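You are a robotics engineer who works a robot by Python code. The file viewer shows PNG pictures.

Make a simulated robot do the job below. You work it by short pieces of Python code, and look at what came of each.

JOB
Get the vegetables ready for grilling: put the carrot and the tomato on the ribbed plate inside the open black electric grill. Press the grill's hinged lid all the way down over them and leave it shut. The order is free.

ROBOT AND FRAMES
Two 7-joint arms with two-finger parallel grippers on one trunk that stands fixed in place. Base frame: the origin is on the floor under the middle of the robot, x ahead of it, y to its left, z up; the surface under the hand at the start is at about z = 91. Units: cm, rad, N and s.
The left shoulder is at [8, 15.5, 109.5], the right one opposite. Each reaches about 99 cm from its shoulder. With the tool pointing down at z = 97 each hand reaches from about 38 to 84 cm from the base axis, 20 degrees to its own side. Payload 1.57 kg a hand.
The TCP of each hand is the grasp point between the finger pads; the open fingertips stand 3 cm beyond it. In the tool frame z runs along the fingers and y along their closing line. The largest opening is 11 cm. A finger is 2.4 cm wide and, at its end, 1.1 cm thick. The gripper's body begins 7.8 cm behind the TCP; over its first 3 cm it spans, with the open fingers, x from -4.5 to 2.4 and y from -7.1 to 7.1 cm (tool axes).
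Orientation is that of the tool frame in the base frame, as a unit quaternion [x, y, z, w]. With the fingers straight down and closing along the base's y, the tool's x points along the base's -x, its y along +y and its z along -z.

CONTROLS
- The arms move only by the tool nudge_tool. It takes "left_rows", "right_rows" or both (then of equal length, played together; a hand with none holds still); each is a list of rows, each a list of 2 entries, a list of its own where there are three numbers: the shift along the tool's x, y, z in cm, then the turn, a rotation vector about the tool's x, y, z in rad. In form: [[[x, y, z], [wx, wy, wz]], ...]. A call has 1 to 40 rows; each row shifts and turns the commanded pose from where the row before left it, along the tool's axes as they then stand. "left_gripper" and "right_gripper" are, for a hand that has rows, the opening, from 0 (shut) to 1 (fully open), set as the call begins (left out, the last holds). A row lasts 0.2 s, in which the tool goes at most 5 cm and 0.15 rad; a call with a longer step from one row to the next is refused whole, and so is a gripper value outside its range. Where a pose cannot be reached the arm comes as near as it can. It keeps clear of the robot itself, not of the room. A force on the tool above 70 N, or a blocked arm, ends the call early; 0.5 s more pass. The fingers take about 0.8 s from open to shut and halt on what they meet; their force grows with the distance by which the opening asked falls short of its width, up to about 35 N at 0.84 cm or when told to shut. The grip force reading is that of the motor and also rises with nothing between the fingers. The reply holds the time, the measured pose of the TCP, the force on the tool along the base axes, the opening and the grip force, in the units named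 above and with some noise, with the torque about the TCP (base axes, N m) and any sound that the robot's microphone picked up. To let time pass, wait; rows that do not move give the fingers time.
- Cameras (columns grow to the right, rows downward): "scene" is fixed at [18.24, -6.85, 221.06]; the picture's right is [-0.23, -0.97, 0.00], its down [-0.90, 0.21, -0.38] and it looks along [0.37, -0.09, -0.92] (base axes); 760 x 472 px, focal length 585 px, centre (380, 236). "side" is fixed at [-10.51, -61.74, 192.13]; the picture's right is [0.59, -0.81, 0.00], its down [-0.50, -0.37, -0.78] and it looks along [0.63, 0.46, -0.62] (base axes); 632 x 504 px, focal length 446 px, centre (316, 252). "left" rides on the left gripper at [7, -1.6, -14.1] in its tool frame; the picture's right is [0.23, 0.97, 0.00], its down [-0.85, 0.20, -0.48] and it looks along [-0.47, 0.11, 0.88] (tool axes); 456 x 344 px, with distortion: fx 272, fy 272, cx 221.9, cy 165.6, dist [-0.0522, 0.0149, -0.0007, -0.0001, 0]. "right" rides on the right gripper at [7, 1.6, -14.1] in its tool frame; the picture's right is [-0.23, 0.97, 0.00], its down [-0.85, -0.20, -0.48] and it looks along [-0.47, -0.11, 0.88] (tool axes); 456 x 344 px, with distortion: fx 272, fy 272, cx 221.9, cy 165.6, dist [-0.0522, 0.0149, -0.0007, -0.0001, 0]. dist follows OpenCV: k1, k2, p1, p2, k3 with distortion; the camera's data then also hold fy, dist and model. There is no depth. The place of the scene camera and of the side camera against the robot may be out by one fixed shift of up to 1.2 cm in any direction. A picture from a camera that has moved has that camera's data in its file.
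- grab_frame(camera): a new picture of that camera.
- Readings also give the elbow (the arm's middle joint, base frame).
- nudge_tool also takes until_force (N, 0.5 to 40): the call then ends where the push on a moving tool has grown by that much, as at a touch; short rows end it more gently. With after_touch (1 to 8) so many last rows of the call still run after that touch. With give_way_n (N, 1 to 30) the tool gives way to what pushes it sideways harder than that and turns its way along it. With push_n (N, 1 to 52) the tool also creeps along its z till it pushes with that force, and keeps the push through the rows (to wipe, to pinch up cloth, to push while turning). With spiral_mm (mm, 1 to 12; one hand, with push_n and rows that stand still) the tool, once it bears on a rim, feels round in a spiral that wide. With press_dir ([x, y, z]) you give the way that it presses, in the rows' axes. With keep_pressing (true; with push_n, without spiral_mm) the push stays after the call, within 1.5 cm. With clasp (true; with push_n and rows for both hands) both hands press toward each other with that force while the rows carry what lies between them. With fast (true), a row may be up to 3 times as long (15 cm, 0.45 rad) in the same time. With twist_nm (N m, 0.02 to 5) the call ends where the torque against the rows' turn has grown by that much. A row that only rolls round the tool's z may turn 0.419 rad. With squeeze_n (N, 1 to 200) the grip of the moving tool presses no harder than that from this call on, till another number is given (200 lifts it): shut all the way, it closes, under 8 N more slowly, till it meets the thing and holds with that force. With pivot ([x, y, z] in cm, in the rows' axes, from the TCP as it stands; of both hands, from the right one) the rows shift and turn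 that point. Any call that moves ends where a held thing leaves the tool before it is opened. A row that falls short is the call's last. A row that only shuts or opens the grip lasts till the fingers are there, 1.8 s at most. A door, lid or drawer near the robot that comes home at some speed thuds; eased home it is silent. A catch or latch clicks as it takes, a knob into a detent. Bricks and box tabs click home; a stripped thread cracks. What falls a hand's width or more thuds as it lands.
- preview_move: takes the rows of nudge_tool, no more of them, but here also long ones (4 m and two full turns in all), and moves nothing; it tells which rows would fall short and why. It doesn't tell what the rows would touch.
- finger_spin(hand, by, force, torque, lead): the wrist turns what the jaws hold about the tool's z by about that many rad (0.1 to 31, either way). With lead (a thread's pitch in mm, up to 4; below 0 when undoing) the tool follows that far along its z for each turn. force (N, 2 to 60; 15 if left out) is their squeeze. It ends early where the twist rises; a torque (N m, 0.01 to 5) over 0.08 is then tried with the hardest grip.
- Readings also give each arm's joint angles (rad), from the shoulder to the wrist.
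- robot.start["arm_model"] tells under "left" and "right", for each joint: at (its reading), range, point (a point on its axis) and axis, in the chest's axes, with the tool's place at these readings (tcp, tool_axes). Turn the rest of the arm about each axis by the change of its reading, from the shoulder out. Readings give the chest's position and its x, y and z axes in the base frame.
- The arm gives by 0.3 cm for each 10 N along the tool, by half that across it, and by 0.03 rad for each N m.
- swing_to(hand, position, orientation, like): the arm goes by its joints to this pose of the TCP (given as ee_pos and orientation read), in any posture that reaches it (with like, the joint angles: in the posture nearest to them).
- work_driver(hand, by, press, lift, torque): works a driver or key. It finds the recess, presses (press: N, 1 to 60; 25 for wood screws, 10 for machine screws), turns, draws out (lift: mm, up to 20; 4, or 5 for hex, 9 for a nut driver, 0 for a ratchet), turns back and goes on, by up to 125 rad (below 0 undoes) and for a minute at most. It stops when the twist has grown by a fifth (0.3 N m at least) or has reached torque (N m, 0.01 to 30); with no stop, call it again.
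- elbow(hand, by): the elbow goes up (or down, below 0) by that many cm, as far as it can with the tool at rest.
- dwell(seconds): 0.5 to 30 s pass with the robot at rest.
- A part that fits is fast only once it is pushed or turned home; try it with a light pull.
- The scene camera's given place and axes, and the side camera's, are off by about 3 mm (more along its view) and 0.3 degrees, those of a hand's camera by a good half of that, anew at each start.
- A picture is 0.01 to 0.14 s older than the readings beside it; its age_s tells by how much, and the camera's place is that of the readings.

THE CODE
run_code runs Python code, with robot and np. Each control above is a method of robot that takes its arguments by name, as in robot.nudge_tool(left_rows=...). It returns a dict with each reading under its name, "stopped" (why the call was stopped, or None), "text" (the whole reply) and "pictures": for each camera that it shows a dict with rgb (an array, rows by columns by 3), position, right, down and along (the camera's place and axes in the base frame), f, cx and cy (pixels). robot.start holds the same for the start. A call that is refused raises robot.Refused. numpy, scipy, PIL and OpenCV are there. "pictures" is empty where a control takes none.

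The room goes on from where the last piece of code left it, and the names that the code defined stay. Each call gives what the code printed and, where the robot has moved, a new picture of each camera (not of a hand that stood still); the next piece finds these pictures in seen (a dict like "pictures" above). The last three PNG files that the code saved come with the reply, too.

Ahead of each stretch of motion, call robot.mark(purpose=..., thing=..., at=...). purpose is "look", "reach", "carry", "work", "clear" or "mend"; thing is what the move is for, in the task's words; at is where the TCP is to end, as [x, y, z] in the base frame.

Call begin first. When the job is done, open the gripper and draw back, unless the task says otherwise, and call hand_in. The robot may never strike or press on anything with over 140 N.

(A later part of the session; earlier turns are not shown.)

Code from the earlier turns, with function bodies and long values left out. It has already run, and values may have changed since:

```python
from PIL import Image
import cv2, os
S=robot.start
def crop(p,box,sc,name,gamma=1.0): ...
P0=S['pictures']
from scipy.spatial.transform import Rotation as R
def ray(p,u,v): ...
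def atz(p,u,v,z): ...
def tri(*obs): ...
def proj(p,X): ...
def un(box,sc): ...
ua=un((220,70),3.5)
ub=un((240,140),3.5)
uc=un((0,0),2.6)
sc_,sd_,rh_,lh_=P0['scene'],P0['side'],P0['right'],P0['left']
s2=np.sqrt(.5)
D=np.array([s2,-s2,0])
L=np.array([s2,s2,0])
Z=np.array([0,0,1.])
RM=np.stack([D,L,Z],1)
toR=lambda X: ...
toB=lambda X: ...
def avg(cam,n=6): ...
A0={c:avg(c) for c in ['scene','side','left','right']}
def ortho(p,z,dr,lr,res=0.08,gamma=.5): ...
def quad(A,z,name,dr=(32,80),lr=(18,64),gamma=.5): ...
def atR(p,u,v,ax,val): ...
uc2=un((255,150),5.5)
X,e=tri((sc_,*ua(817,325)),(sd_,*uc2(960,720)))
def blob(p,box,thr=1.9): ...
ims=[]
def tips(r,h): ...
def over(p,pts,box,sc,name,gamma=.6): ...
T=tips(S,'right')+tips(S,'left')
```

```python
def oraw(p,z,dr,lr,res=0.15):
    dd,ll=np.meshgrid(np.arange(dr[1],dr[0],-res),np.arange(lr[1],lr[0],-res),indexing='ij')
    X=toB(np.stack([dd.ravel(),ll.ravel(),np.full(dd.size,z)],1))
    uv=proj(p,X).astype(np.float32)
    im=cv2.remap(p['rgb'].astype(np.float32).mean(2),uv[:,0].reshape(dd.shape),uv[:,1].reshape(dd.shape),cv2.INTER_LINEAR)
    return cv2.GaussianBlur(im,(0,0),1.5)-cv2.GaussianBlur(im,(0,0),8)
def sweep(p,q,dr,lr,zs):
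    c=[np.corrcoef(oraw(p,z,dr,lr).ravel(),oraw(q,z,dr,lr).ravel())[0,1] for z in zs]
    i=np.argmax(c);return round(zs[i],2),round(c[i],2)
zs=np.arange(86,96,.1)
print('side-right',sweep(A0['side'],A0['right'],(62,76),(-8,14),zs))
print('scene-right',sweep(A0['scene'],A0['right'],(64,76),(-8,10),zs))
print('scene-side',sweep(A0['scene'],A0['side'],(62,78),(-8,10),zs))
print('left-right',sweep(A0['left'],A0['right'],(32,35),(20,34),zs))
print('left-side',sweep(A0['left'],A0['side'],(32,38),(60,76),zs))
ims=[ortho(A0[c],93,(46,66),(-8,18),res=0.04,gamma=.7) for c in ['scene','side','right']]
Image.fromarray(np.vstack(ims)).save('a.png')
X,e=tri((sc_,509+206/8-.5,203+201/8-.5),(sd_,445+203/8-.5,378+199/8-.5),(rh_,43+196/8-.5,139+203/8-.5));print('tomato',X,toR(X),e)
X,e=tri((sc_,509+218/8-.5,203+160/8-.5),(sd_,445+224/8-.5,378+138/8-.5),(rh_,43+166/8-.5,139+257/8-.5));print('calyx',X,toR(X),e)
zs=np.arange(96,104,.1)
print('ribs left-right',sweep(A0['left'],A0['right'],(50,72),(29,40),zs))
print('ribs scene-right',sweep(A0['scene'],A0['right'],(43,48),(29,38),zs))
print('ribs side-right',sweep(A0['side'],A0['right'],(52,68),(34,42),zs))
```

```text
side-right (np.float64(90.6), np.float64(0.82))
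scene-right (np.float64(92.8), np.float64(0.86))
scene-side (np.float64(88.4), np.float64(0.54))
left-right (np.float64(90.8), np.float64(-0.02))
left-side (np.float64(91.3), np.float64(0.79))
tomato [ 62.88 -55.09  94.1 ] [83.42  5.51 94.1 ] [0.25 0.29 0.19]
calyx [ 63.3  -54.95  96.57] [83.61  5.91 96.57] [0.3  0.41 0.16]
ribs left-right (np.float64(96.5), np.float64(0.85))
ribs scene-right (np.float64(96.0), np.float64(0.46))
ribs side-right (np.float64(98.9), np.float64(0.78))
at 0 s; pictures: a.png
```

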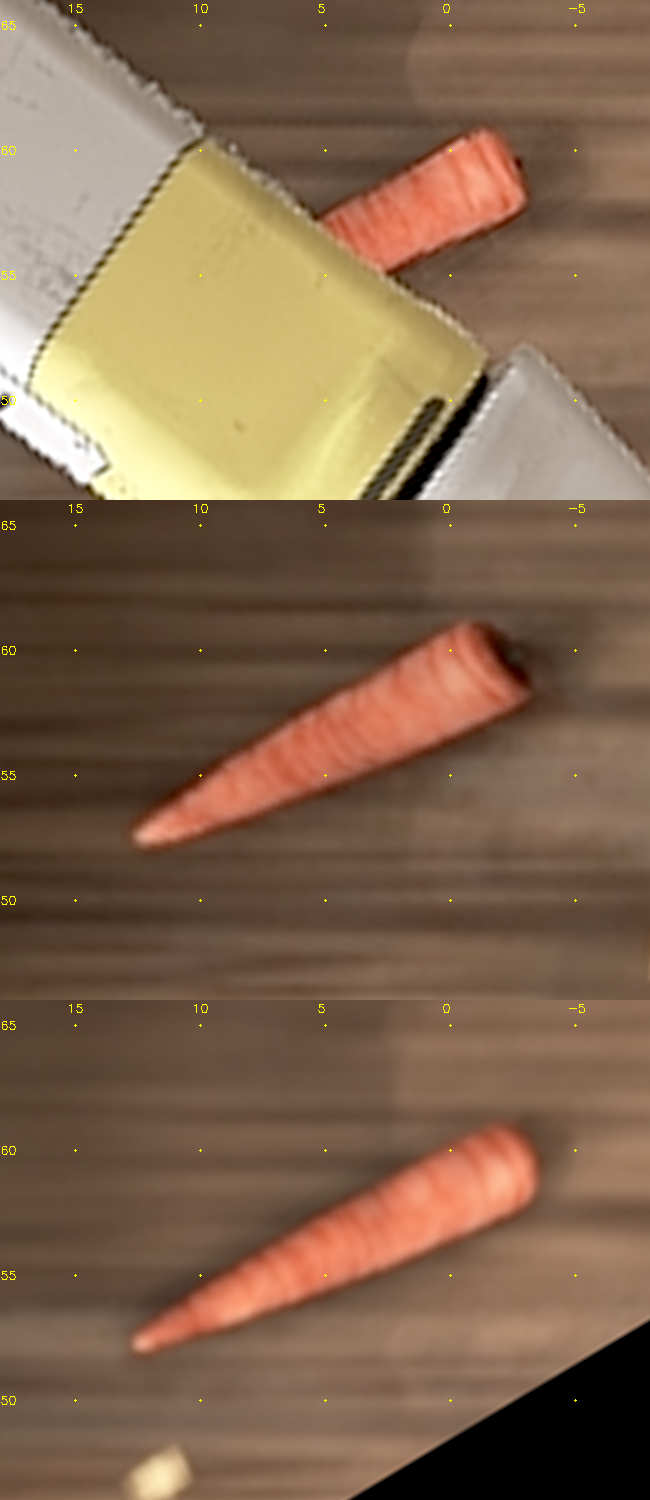

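```python
from scipy.interpolate import BSpline
def ori(yaw,tilt,roll=0):
    # yaw (deg, base frame) of the way the fingers lean; tilt from straight down
    return R.from_euler('z',yaw,degrees=True)*R.from_euler('y',-tilt,degrees=True)*R.from_quat([0,1,0,0])*R.from_euler('z',roll,degrees=True)
def boxpts(lo,hi,st=1.2):
    g=[np.linspace(a,b,max(2,int((b-a)/st)+1)) for a,b in zip(lo,hi)]
    return np.stack(np.meshgrid(*g),-1).reshape(-1,3)
def handpts(w,hand='right'):
    cy=1.6 if hand=='right' else -1.6
    h=w/2;P={}
    P['fing']=np.vstack([boxpts((-1.2,h,-1),(1.2,h+1.2,3)),boxpts((-1.2,-h-1.2,-1),(1.2,-h,3)),boxpts((-1.3,h,-10),(1.3,h+2.6,-1)),boxpts((-1.3,-h-2.6,-10),(1.3,-h,-1))])
    P['body']=np.vstack([boxpts((-4.7,-7.3,-14),(2.6,7.3,-7.8)),boxpts((-3.8,-3.8,-21),(3.8,3.8,-14))])
    P['cam']=boxpts((4,cy-2.5,-17.5),(10,cy+2.5,-12.5))
    u=np.random.RandomState(0).randn(300,3);u/=np.linalg.norm(u,axis=1)[:,None]
    P['wrist']=u*6.4+[0,0,-24.3]
    return P
def sdbox(X,lo,hi):
    q=np.maximum(np.array(lo)-X,X-np.array(hi));return np.linalg.norm(np.maximum(q,0),axis=1)+np.minimum(q.max(1),0)
HG=np.array([73.,107.]);LA=50
def obst(X,la=None):
    a=np.radians(LA if la is None else la);e=np.array([-np.cos(a),np.sin(a)]);n=np.array([np.sin(a),np.cos(a)])
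    q=X[:,[0,2]]-HG;Y=np.stack([q@e,X[:,1],q@n],1)
    return {'lid':np.minimum(sdbox(Y,(0,24,-1),(34,57.5,11)),sdbox(Y,(8,32,0),(26,50,17))).min(),'handle':sdbox(Y,(33,29.5,-1),(37,52,3)).min(),
      'walls':min(sdbox(X,(37,24,91),(40.7,57.5,107)).min(),sdbox(X,(38.5,24,91),(73.5,26.2,107)).min(),sdbox(X,(38.5,55.4,91),(73.5,57.5,107)).min()),
      'cab':sdbox(X,(61,-100,143.5),(100,100,220)).min(),'counter':sdbox(X,(31,-100,0),(100,80,91)).min()}
def curve(W,vmax=4.2,wmax=0.135,ease=(True,True)):
    # W: control points (d,l,z,yaw,tilt[,roll]) in room axes -> evenly paced, eased poses
    W=np.array([list(w)+[0]*(6-len(w)) for w in W],float);k=min(2,len(W)-1)
    t=np.r_[[0]*k,np.linspace(0,1,len(W)-k+1),[1]*k];Q=BSpline(t,W,k)(np.linspace(0,1,400))
    Rs=R.concatenate([ori(*q[3:]) for q in Q])
    c=np.maximum(np.linalg.norm(np.diff(Q[:,:3],axis=0),axis=1)/vmax,(Rs[:-1].inv()*Rs[1:]).magnitude()/wmax)
    s=np.r_[0,np.cumsum(c)];n=1
    while True:
        i=np.arange(n);v=np.ones(n)
        if ease[0]:v=np.minimum(v,(i+1)/2.6)
        if ease[1]:v=np.minimum(v,(n-i)/3.2)
        if v.sum()>=s[-1]:break
        n+=1
    ss=np.cumsum(v)/v.sum()*s[-1]
    out=np.stack([np.interp(ss,s,Q[:,j]) for j in range(6)],1)
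    return [(toB(q[:3]),ori(*q[3:])) for q in out]
last=S
def cur(h='right'):return np.array(last[h+'_ee_pos'],float),R.from_quat(last[h+'_orientation'])
def rows(poses,start):
    p,r=start;out=[]
    for q,s in poses:
        out.append([r.inv().apply(q-p).round(4).tolist(),(r.inv()*s).as_rotvec().round(5).tolist()]);p,r=q,s
    return out
def check(poses,w,hand='right',held=None,la=None):
    P=handpts(w,hand)
    if held is not None:P['held']=held
    best={}
    for i,(p,r) in enumerate(poses):
        for k,pts in P.items():
            for o,d in obst(toR(r.apply(pts)+p),la).items():
                if o not in best or d<best[o][0]:best[o]=(round(float(d),1),k,i)
    print(len(poses),'rows',best)
def show(r,h='right'):
    print('t',r['time'],'stop',r['stopped'],'room',toR(r[h+'_ee_pos']),'base',r[h+'_ee_pos'],'F',r[h+'_ft_force'],'T',r[h+'_ft_torque'],'w',r[h+'_gripper_width'],'g',r[h+'_grasp_force'],'elbow',toR(r[h+'_elbow']),'q',r[h+'_joint angles'])
def go(poses,h='right',grip=None,**kw):
    global last
    a={h+'_rows':rows(poses,cur(h))}
    if grip is not None:a[h+'_gripper']=grip
    last=robot.nudge_tool(**a,**kw);show(last,h);return last
TI=25
cg=np.array([57.0,2.6,92.6]);rc=ori(70,TI);zc=toR(rc.apply([0,0,1]))
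cG=cg-zc*2.3;cP=cG+[0,0,7]-zc*3
print(cG,cP)
W1=[(*toR(cur()[0]),0,0),(46,12,131,15,5),(*(cP+[-2,0,12]),62,22),(*cP,70,TI)]
p1=curve(W1);check(p1,11)
p2=curve([(*cP,70,TI),(*cG,70,TI)]);check(p2,6)
W3=[(*cG,70,TI),(56,2,115,60,TI),(47,18,115,-10,TI),(46,46,115,-40,TI),(49,46,106,-40,TI)]
p3=curve(W3);check(p3,3)
print(robot.preview_move(right_rows=rows((p1+p2+p3)[1::2],cur()))['text'])
```

```text
[57.41  1.72 94.68] [ 57.95   0.57 104.4 ]
14 rows {'lid': (4.3, 'fing', 0), 'handle': (6.0, 'body', 0), 'walls': (18.5, 'fing', 13), 'cab': (0.1, 'wrist', 8), 'counter': (10.2, 'fing', 13)}
5 rows {'lid': (19.5, 'body', 1), 'handle': (33.6, 'wrist', 0), 'walls': (18.3, 'body', 4), 'cab': (12.0, 'wrist', 0), 'counter': (0.5, 'fing', 4)}
21 rows {'lid': (3.9, 'body', 14), 'handle': (4.8, 'body', 15), 'walls': (4.8, 'fing', 13), 'cab': (4.9, 'wrist', 5), 'counter': (2.1, 'fing', 0)}
every row is in reach
at 0 s; pictures: scene, side
```

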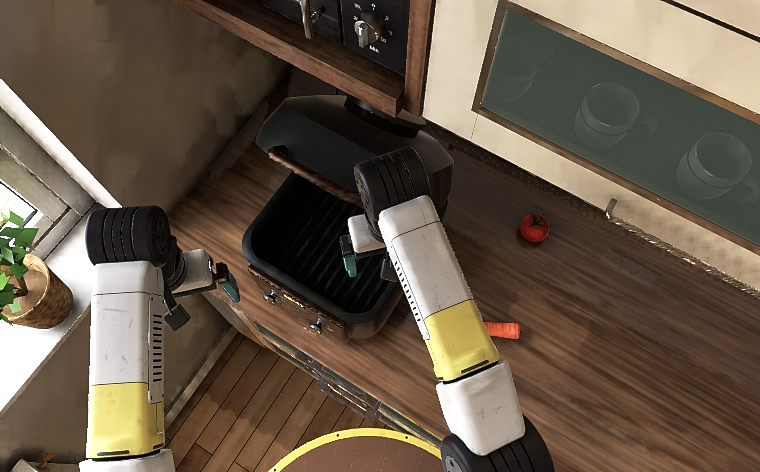

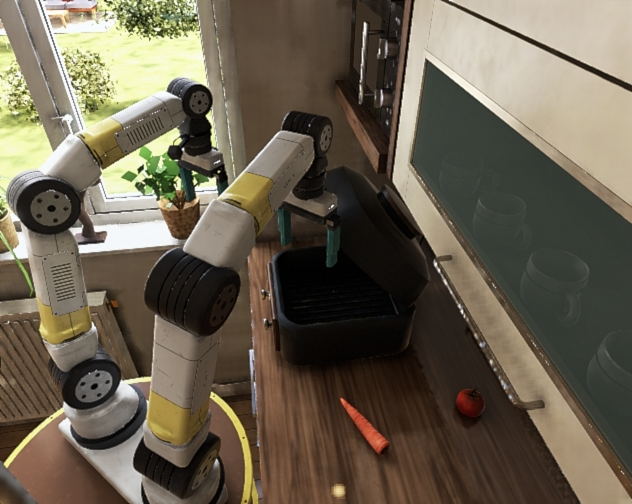

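```python
W1=[(*toR(cur()[0]),0,0),(44.5,12,128,12,4),(49,2,111,56,20),(*cP,70,TI)]
p1=curve(W1);check(p1,11)
P=handpts(11)
m=min(obst(toR(r.apply(P['wrist'])+p))['cab'] for p,r in p1);print(m)
assert m>4.5
robot.mark(purpose='reach',thing='carrot',at=toB(cG).round(1).tolist())
r=go(p1,grip=0.6)
A1={c:avg(c,4) for c in ['scene','side','right']}
crop(A1['scene'],(230,80,480,350),4.2,'a.png',0.5)
crop(A1['side'],(255,150,445,375),5.5,'b.png',0.45)
crop(A1['right'],(0,0,456,344),2.4,'c.png',0.8)
```

```text
13 rows {'lid': (4.3, 'fing', 0), 'handle': (5.8, 'body', 0), 'walls': (16.9, 'fing', 5), 'cab': (6.5, 'wrist', 8), 'counter': (10.2, 'fing', 12)}
6.509036507547993
t 3.9 stop None room [ 57.89   0.54 104.34] base [41.32, -40.55, 104.34] F [-0.8, -0.3, 0.3] T [-0.01, 0.0, 0.01] w 6.61 g 0.1 elbow [ 32.78  -2.31 145.19] q [0.047, 0.302, -0.925, 1.934, 0.55, 1.21, -2.445]
at 4 s; pictures: scene, right, side, a.png, b.png, c.png
```

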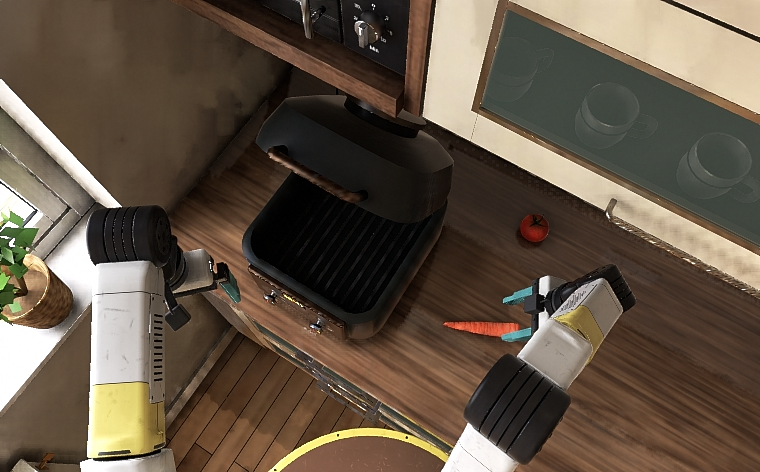

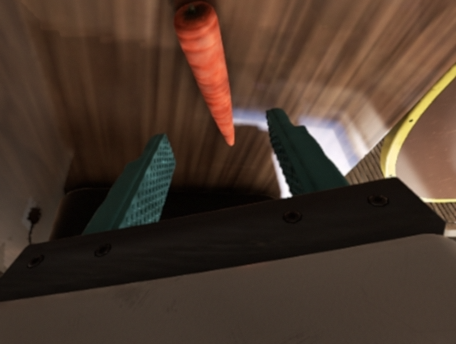

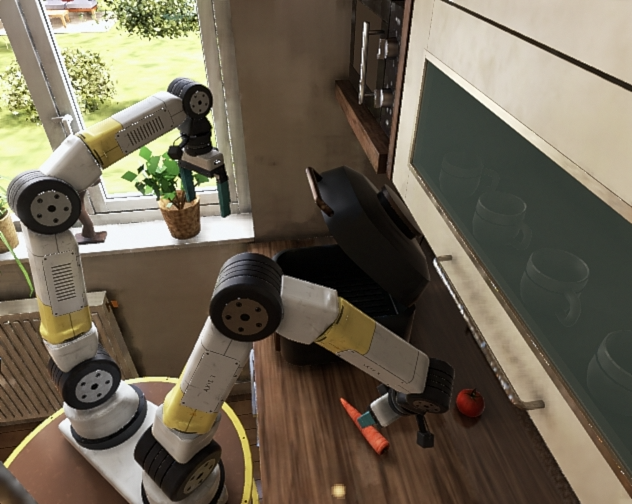

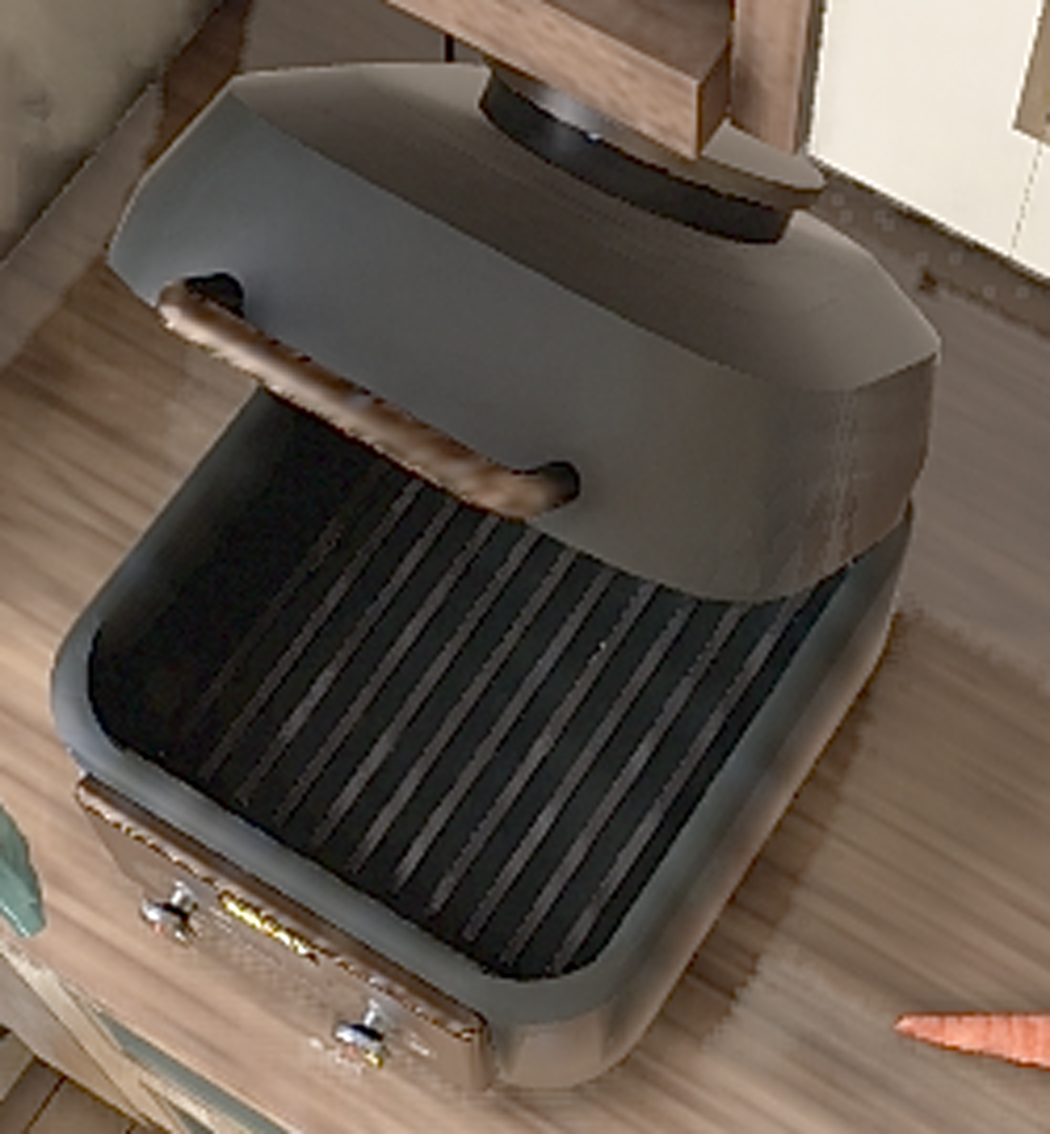

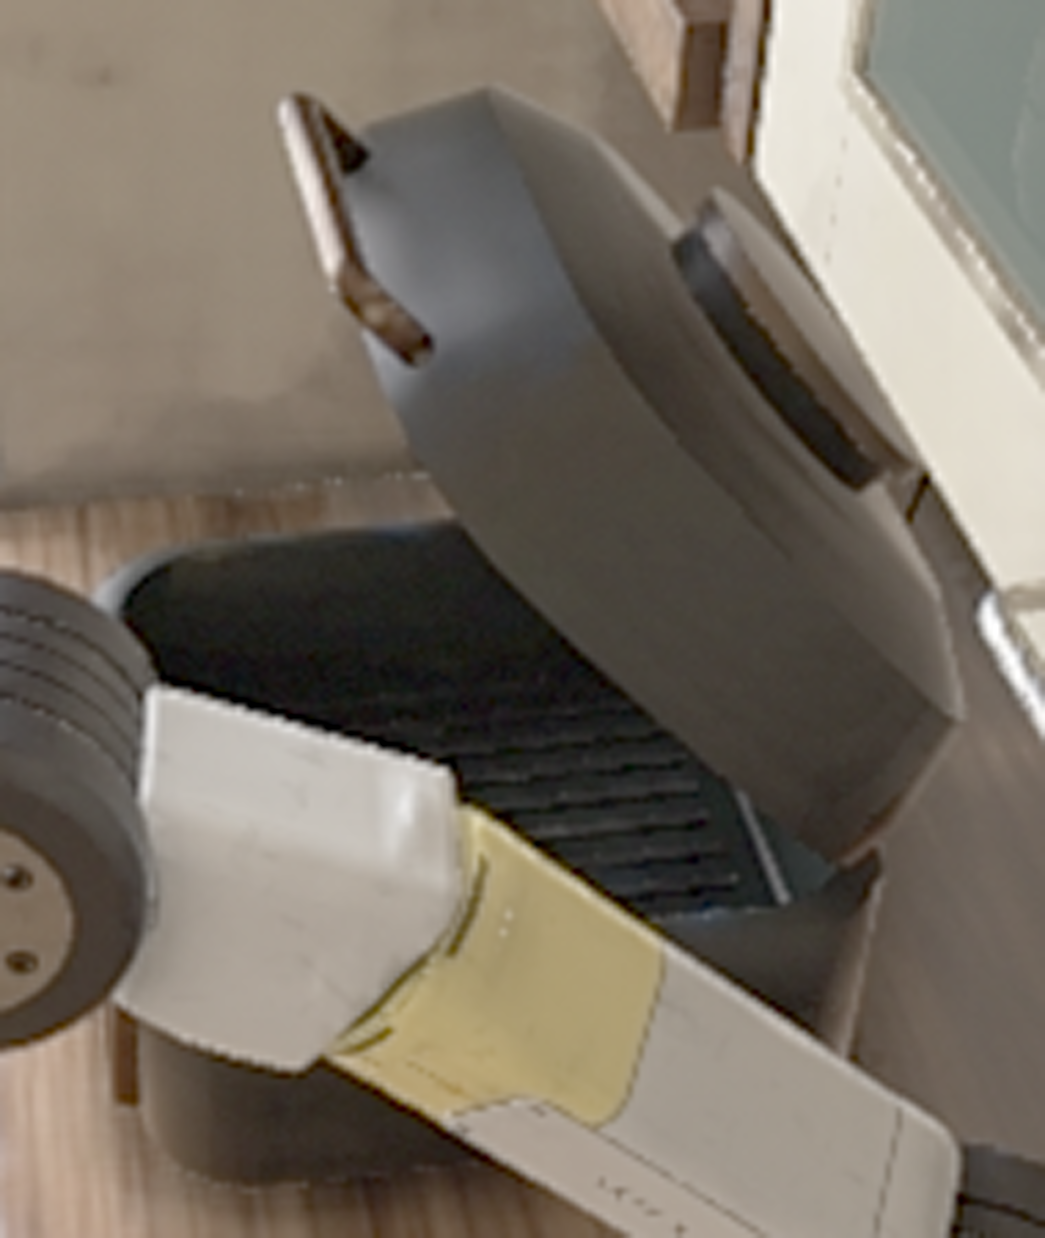

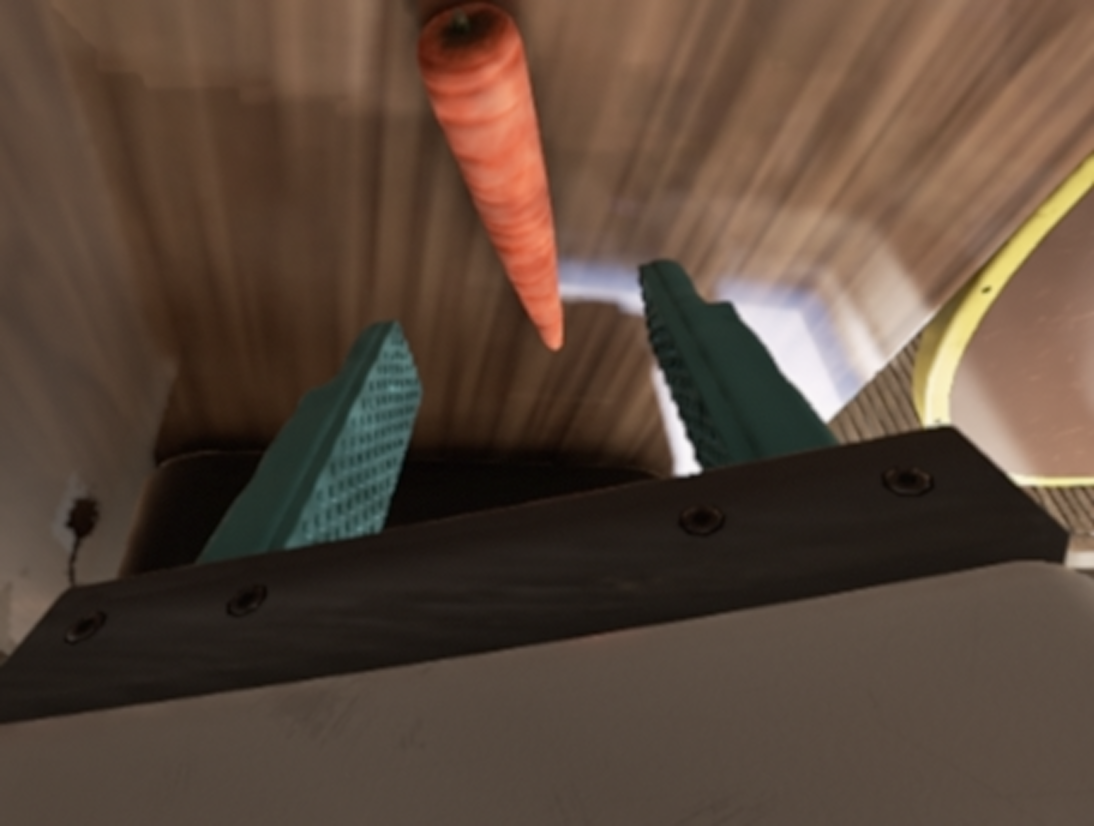

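```python
va=un((230,80),4.2);vb=un((255,150),5.5);vc=un((0,0),2.4)
r1=A1['right']
def T_(n,*o):
    X,e=tri(*o);print(n,toR(X),e);return toR(X)
T_('tip hand-hand',(r1,*vc(555,347)),(rh_,*uc(401,150)))
T_('tip all',(r1,*vc(555,347)),(rh_,*uc(401,150)),(sd_,*ub(353,905)),(sc_,*va(897,1024)))
T_('tip still',(sd_,*ub(353,905)),(sc_,*va(897,1024)))
T_('thick',(r1,*vc(463,33)),(rh_,*uc(165,128)))
T_('thick all',(r1,*vc(463,33)),(rh_,*uc(165,128)),(sc_,*ua(1050,913)),(sd_,*ub(505,1083)))
T_('handle L corner',(sc_,*va(175,310)),(sd_,*vb(297,110)))
T_('handle R corner',(sc_,*va(520,497)),(sd_,*vb(352,283)))
T_('post L',(sc_,*va(218,292)),(sd_,*vb(352,157)))
T_('post R',(sc_,*va(558,482)),(sd_,*vb(415,347)))
ims=[ortho(A1['scene'],z,(32,80),(18,64),gamma=.4) for z in (99,107)]+[ortho(A0['right'],99,(32,80),(18,64),gamma=.4),ortho(A0['left'],99,(32,80),(18,64),gamma=.4)]
Image.fromarray(np.vstack([np.hstack(ims[:2]),np.hstack(ims[2:])])).save('a.png')
Image.fromarray(np.vstack([ortho(p,92.6,(46,66),(-8,18),res=0.04,gamma=.7) for p in (r1,A0['right'])])).save('b.png')
from scipy.signal import find_peaks
for z in (98,99,100):
  for n,p,dr in [('scene',A1['scene'],(47,60)),('right',A0['right'],(56,66)),('left',A0['left'],(48,64)),('side',A0['side'],(46,56))]:
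    pr=oraw(p,z,dr,(24,58),res=.05).mean(0);pk,_=find_peaks(pr,distance=30,prominence=.8)
    print(z,n,(58-pk*.05)[::-1])
print(sweep(r1,A0['right'],(63,70),(2,18),np.arange(88,95,.1)),sweep(r1,A0['right'],(40,50),(0,9),np.arange(88,95,.1)),sweep(r1,A0['side'],(63,72),(0,16),np.arange(88,95,.1)))
```

```text
tip hand-hand [52.62 12.53 92.11] [0.21 0.21]
tip all [52.52 12.69 92.15] [0.27 0.27 0.22 0.2 ]
tip still [52.41 12.75 92.38] [0.15 0.15]
thick [59.72 -2.73 93.69] [0.1 0.1]
thick all [59.59 -2.59 93.65] [0.22 0.18 0.21 0.11]
handle L corner [ 49.85  48.54 138.55] [0.13 0.13]
handle R corner [ 49.86  32.72 139.06] [0.1 0.1]
post L [ 52.5   48.95 135.68] [0.1 0.1]
post R [ 52.55  32.86 135.59] [0.11 0.11]
98 scene [24.95 27.1  28.8  31.5  33.85 36.25 38.65 40.8  43.45 45.8  48.2  50.65 53.  ]
98 right [26.55 28.65 31.   33.35 35.7  38.1  40.45 42.85 45.2  47.6  49.9  52.2  57.3 ]
98 left [27.75 29.5  31.75 34.1  36.45 38.65 42.   44.65 46.8  48.9  53.2 ]
98 side [33.75 36.15 38.6  41.   43.35 45.8  48.25 50.65]
99 scene [26.95 28.6  31.3  33.65 36.05 38.4  40.55 43.15 45.5  47.85 50.3  52.65]
99 right [26.45 28.45 30.75 33.1  35.4  37.75 40.05 42.4  44.7  47.05 49.3  51.6  55.75]
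99 left [28.   29.7  31.9  34.2  36.5  38.7  42.   44.65 46.65 50.05 52.95]
99 side [32.85 35.25 37.65 40.   42.35 44.8  47.2  49.6 ]
100 scene [26.8  28.45 31.1  33.45 35.8  38.15 40.25 42.85 45.2  47.55 49.95 52.25]
100 right [26.3  28.3  30.55 32.85 35.1  37.4  39.65 41.95 44.2  46.5  48.75 50.95 55.  ]
100 left [29.9  32.1  34.3  36.6  38.7  41.95 44.6  46.55 50.   52.65]
100 side [31.95 34.3  36.7  39.05 41.35 43.75 46.15 48.5 ]
(np.float64(90.5), np.float64(0.89)) (np.float64(90.7), np.float64(0.18)) (np.float64(90.4), np.float64(0.91))
at 4 s; pictures: a.png, b.png
```

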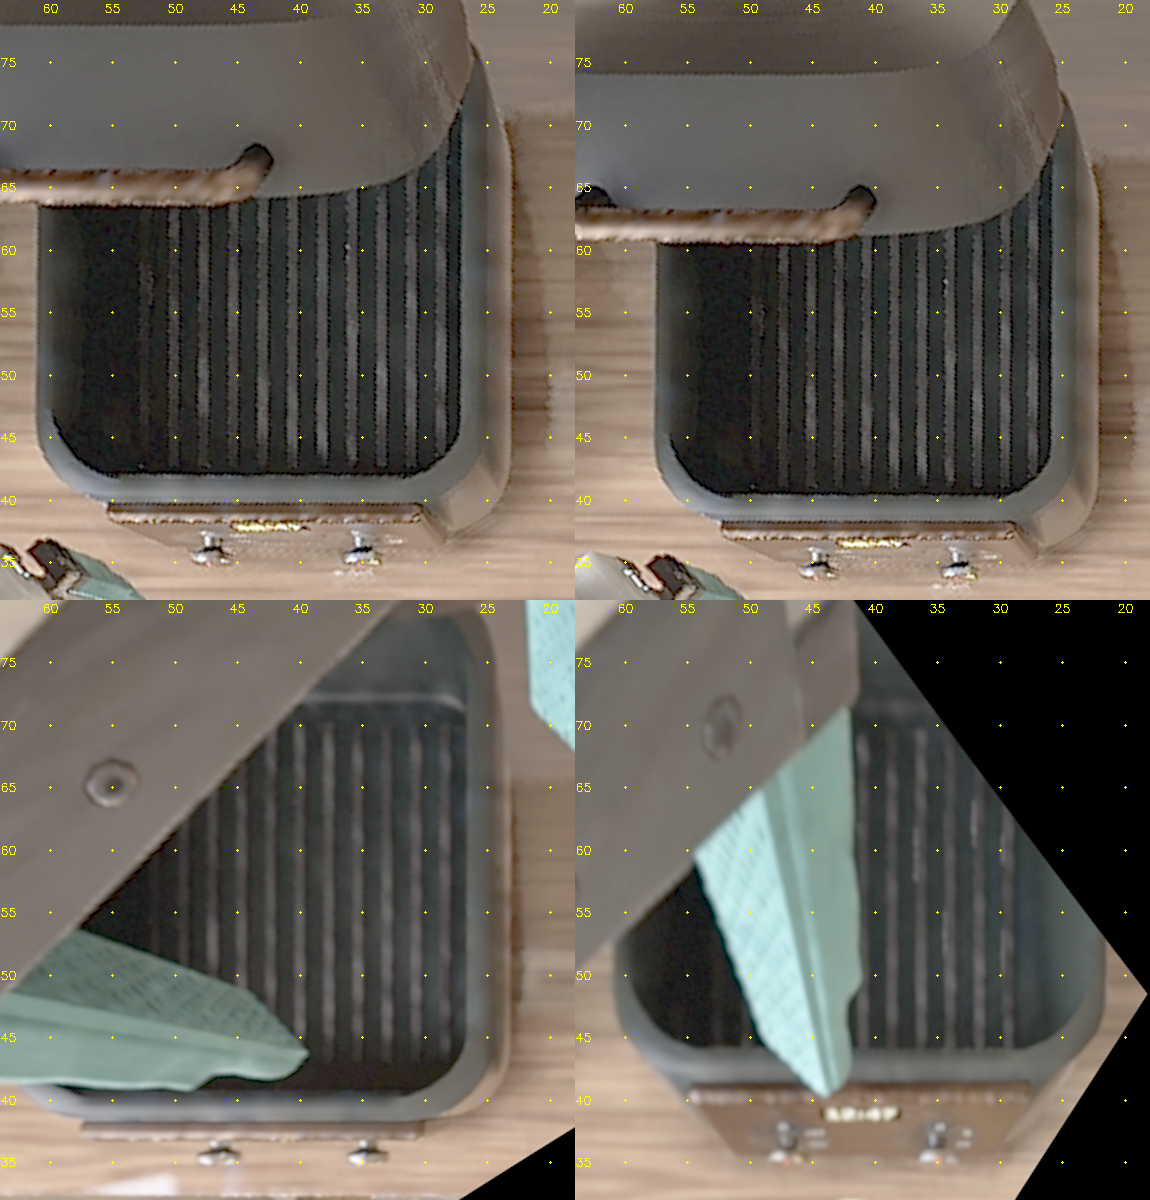

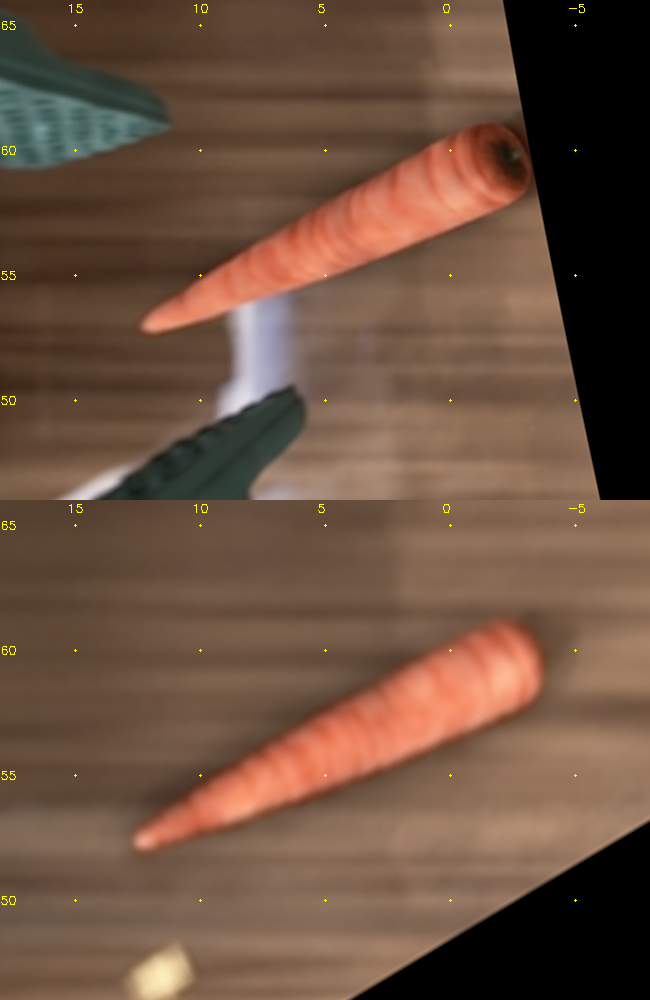

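```python
def obst(X,la=None):
    a=np.radians(LA if la is None else la);e=np.array([-np.cos(a),np.sin(a)]);n=np.array([np.sin(a),np.cos(a)])
    q=X[:,[0,2]]-HG;Y=np.stack([q@e,X[:,1],q@n],1)
    return {'lid':np.minimum(sdbox(Y,(0,24,-.5),(35,57.5,10)),sdbox(Y,(8,32,0),(26,50,17))).min(),'handle':sdbox(Y,(34,31.5,1.5),(40.4,50,4)).min(),
      'walls':min(sdbox(X,(37,24,91),(40.7,57.5,107)).min(),sdbox(X,(38.5,24,91),(73.5,26.2,107)).min(),sdbox(X,(38.5,55.4,91),(73.5,57.5,107)).min()),
      'cab':sdbox(X,(61,-100,143.5),(100,100,220)).min(),'counter':sdbox(X,(31,-100,0),(100,80,91.2)).min()}
TI=20;YC=70
cg=np.array([57.3,2.5,93.1]);zc=toR(ori(YC,TI).apply([0,0,1]));cG=cg-zc*1.9;print(cG)
p2=curve([(*toR(cur()[0]),70,25),(*cG,YC,TI)],vmax=3);check(p2,6.6)
r=go(p2)
if r['stopped'] is None and abs(r['right_ft_force'][2])<4:
    last=robot.nudge_tool(right_rows=[[[0,0,0],[0,0,0]]],right_gripper=0,squeeze_n=15);show(last)
```

```text
[57.57  1.91 94.89]
6 rows {'lid': (19.3, 'body', 2), 'handle': (35.1, 'wrist', 3), 'walls': (17.4, 'body', 5), 'cab': (11.6, 'wrist', 0), 'counter': (0.5, 'fing', 5)}
t 5.4 stop None room [57.49  1.75 94.93] base [41.89, -39.42, 94.93] F [-0.6, 0.0, 0.1] T [-0.01, -0.02, 0.0] w 6.61 g 0.1 elbow [ 37.26   1.37 142.82] q [0.077, 0.45, -0.852, 2.053, 0.663, 0.96, -2.559]
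t 8.4 stop None room [57.49  1.69 94.98] base [41.85, -39.46, 94.98] F [-0.4, -0.2, -0.5] T [-0.03, 0.0, -0.03] w 2.98 g 12.5 elbow [ 36.97   1.08 142.72] q [0.075, 0.449, -0.853, 2.053, 0.656, 0.96, -2.553]
at 8 s; pictures: scene, right, side
```

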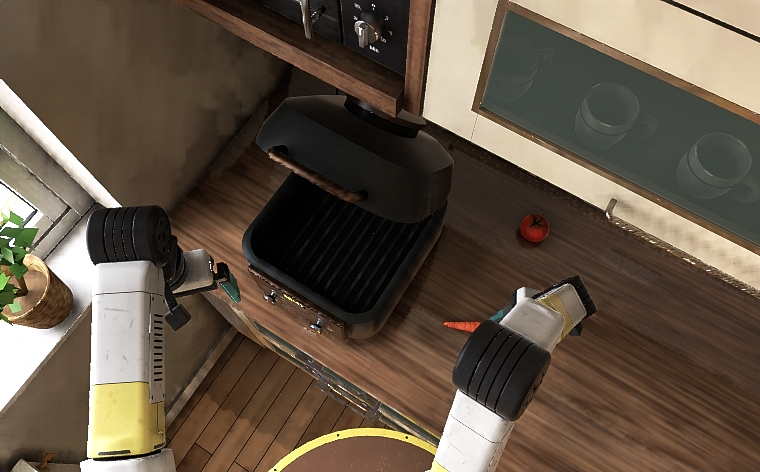

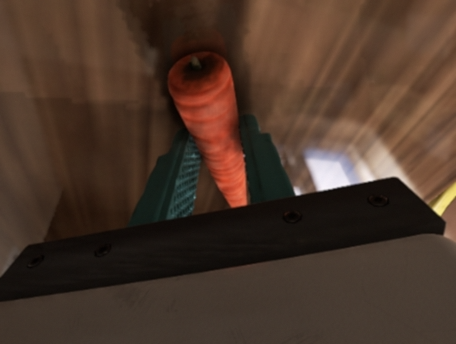

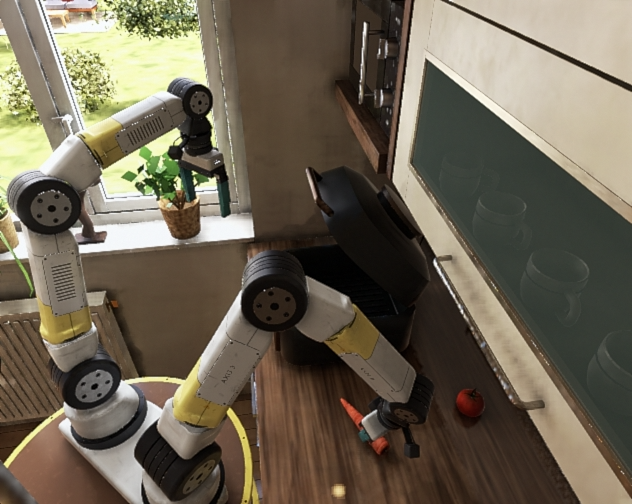

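```python
from scipy.spatial import cKDTree
def otherhand(h='left'):
    p,r=cur(h);return cKDTree(np.vstack([r.apply(x)+p for x in handpts(last[h+'_gripper_width'],h).values()]))
def forearm(p,r,lean,hand='right'):
    sh=np.array([8,-15.5 if hand=='right' else 15.5,109.5]);w=p+r.apply([0,0,-24.3]);v=w-sh;Ln=np.linalg.norm(v);u=v/Ln
    a=(39.4**2-35**2+Ln**2)/(2*Ln);h=np.sqrt(max(39.4**2-a*a,0));up=Z-u*u[2];up/=np.linalg.norm(up);sd=np.cross(up,u)
    e=sh+a*u+h*(np.cos(lean)*up+np.sin(lean)*sd);return np.linspace(w,e,25)
def check2(poses,w,hand='right',la=None):
    T=otherhand('left' if hand=='right' else 'right');P=handpts(w,hand)
    print('other hand',{k:min((round(float(T.query(r.apply(x)+p)[0].min()),1),i) for i,(p,r) in enumerate(poses)) for k,x in P.items()})
    for ln in(-.3,0,.3):
        F=[forearm(p,r,ln,hand) for p,r in poses]
        print(' forearm',ln,round(min(T.query(f)[0].min() for f in F)-5,1),{k:round(float(min(obst(toR(f),la)[k] for f in F))-5,1) for k in('lid','handle','cab')})
p_,r_=cur()
car=np.vstack([toB(np.array([59.7,-2.7,93.6])*(1-t)+np.array([52.6,12.6,92.1])*t)+(1.8*(1-t)+.5*t)*np.array(o) for t in np.linspace(0,1,15) for o in [(0,0,-1),(0,0,1),(.94,-.35,0),(-.94,.35,0)]])
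held=r_.inv().apply(car-p_)
c0=toR(p_)
W3=[(*c0,YC,TI),(56.5,1.7,105,66,TI),(50,10,114.5,10,TI),(47,28,114,-35,TI+3),(51.5,45,108.5,-45,TI),(52,46.8,104.5,-45,TI)]
p3=curve(W3);check(p3,3,held=held);check2(p3,3)
pl=curve([(52,46.8,104.5,-45,TI),(52,46.8,100,-45,TI)]);check(pl,5,held=held)
print(robot.preview_move(right_rows=rows(p3+pl,cur()))['text'])
```

```text
22 rows {'lid': (1.7, 'wrist', 19), 'handle': (2.9, 'wrist', 18), 'walls': (3.0, 'fing', 15), 'cab': (7.7, 'wrist', 5), 'counter': (2.0, 'held', 0)}
other hand {'fing': (17.6, 16), 'body': (8.8, 17), 'cam': (8.6, 17), 'wrist': (4.7, 17)}
 forearm -0.3 5.9 {'lid': 2.9, 'handle': 4.2, 'cab': 9.0}
 forearm 0 4.4 {'lid': 2.9, 'handle': 4.2, 'cab': 9.0}
 forearm 0.3 2.3 {'lid': 2.9, 'handle': 4.2, 'cab': 9.0}
3 rows {'lid': (3.4, 'wrist', 0), 'handle': (5.4, 'wrist', 0), 'walls': (1.3, 'body', 2), 'cab': (18.3, 'wrist', 0), 'counter': (5.5, 'held', 2)}
every row is in reach
at 8 s; pictures: scene, side
```

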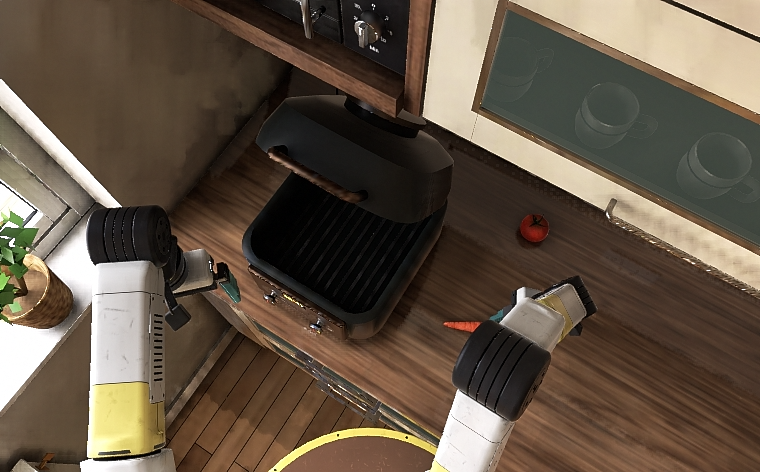

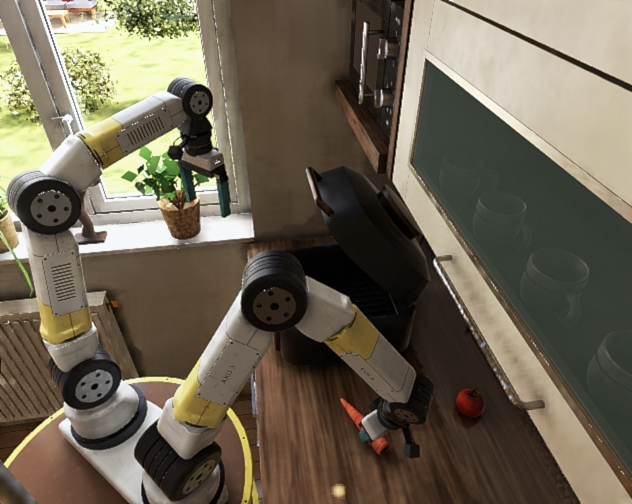

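```python
W3=[(*c0,YC,TI),(56.5,1.7,105,66,TI),(50,10,114.5,10,TI),(47,28,114,-35,TI+4),(50.3,44,107,-44,TI+4),(51,46.8,104,-45,TI+2)]
p3=curve(W3);check(p3,3,held=held);check2(p3,3)
robot.mark(purpose='carry',thing='carrot',at=toB([51.3,46.8,101]).round(1).tolist())
r=go(p3)
A2={c:avg(c,4) for c in ['scene','side','right']}
crop(A2['scene'],(180,80,480,350),3.6,'a.png',0.5)
crop(A2['side'],(160,120,445,375),4,'b.png',0.5)
crop(A2['right'],(0,0,456,344),2.4,'c.png',0.55)
```

```text
22 rows {'lid': (4.2, 'wrist', 19), 'handle': (4.7, 'wrist', 16), 'walls': (2.6, 'fing', 15), 'cab': (7.7, 'wrist', 5), 'counter': (2.0, 'held', 0)}
other hand {'fing': (17.6, 16), 'body': (8.0, 17), 'cam': (9.7, 16), 'wrist': (3.7, 17)}
 forearm -0.3 4.8 {'lid': 5.5, 'handle': 6.1, 'cab': 9.0}
 forearm 0 3.5 {'lid': 5.5, 'handle': 6.1, 'cab': 9.0}
 forearm 0.3 1.6 {'lid': 5.5, 'handle': 6.1, 'cab': 9.0}
t 13.9 stop None room [ 51.15  46.94 104.07] base [69.36, -2.97, 104.07] F [0.0, 0.0, -0.6] T [0.01, 0.05, 0.0] w 2.98 g 12.6 elbow [ 31.49  15.6  139.57] q [-0.335, 0.649, 0.061, 1.468, -0.646, 1.018, 1.496]
at 14 s; pictures: scene, right, side, a.png, b.png, c.png
```

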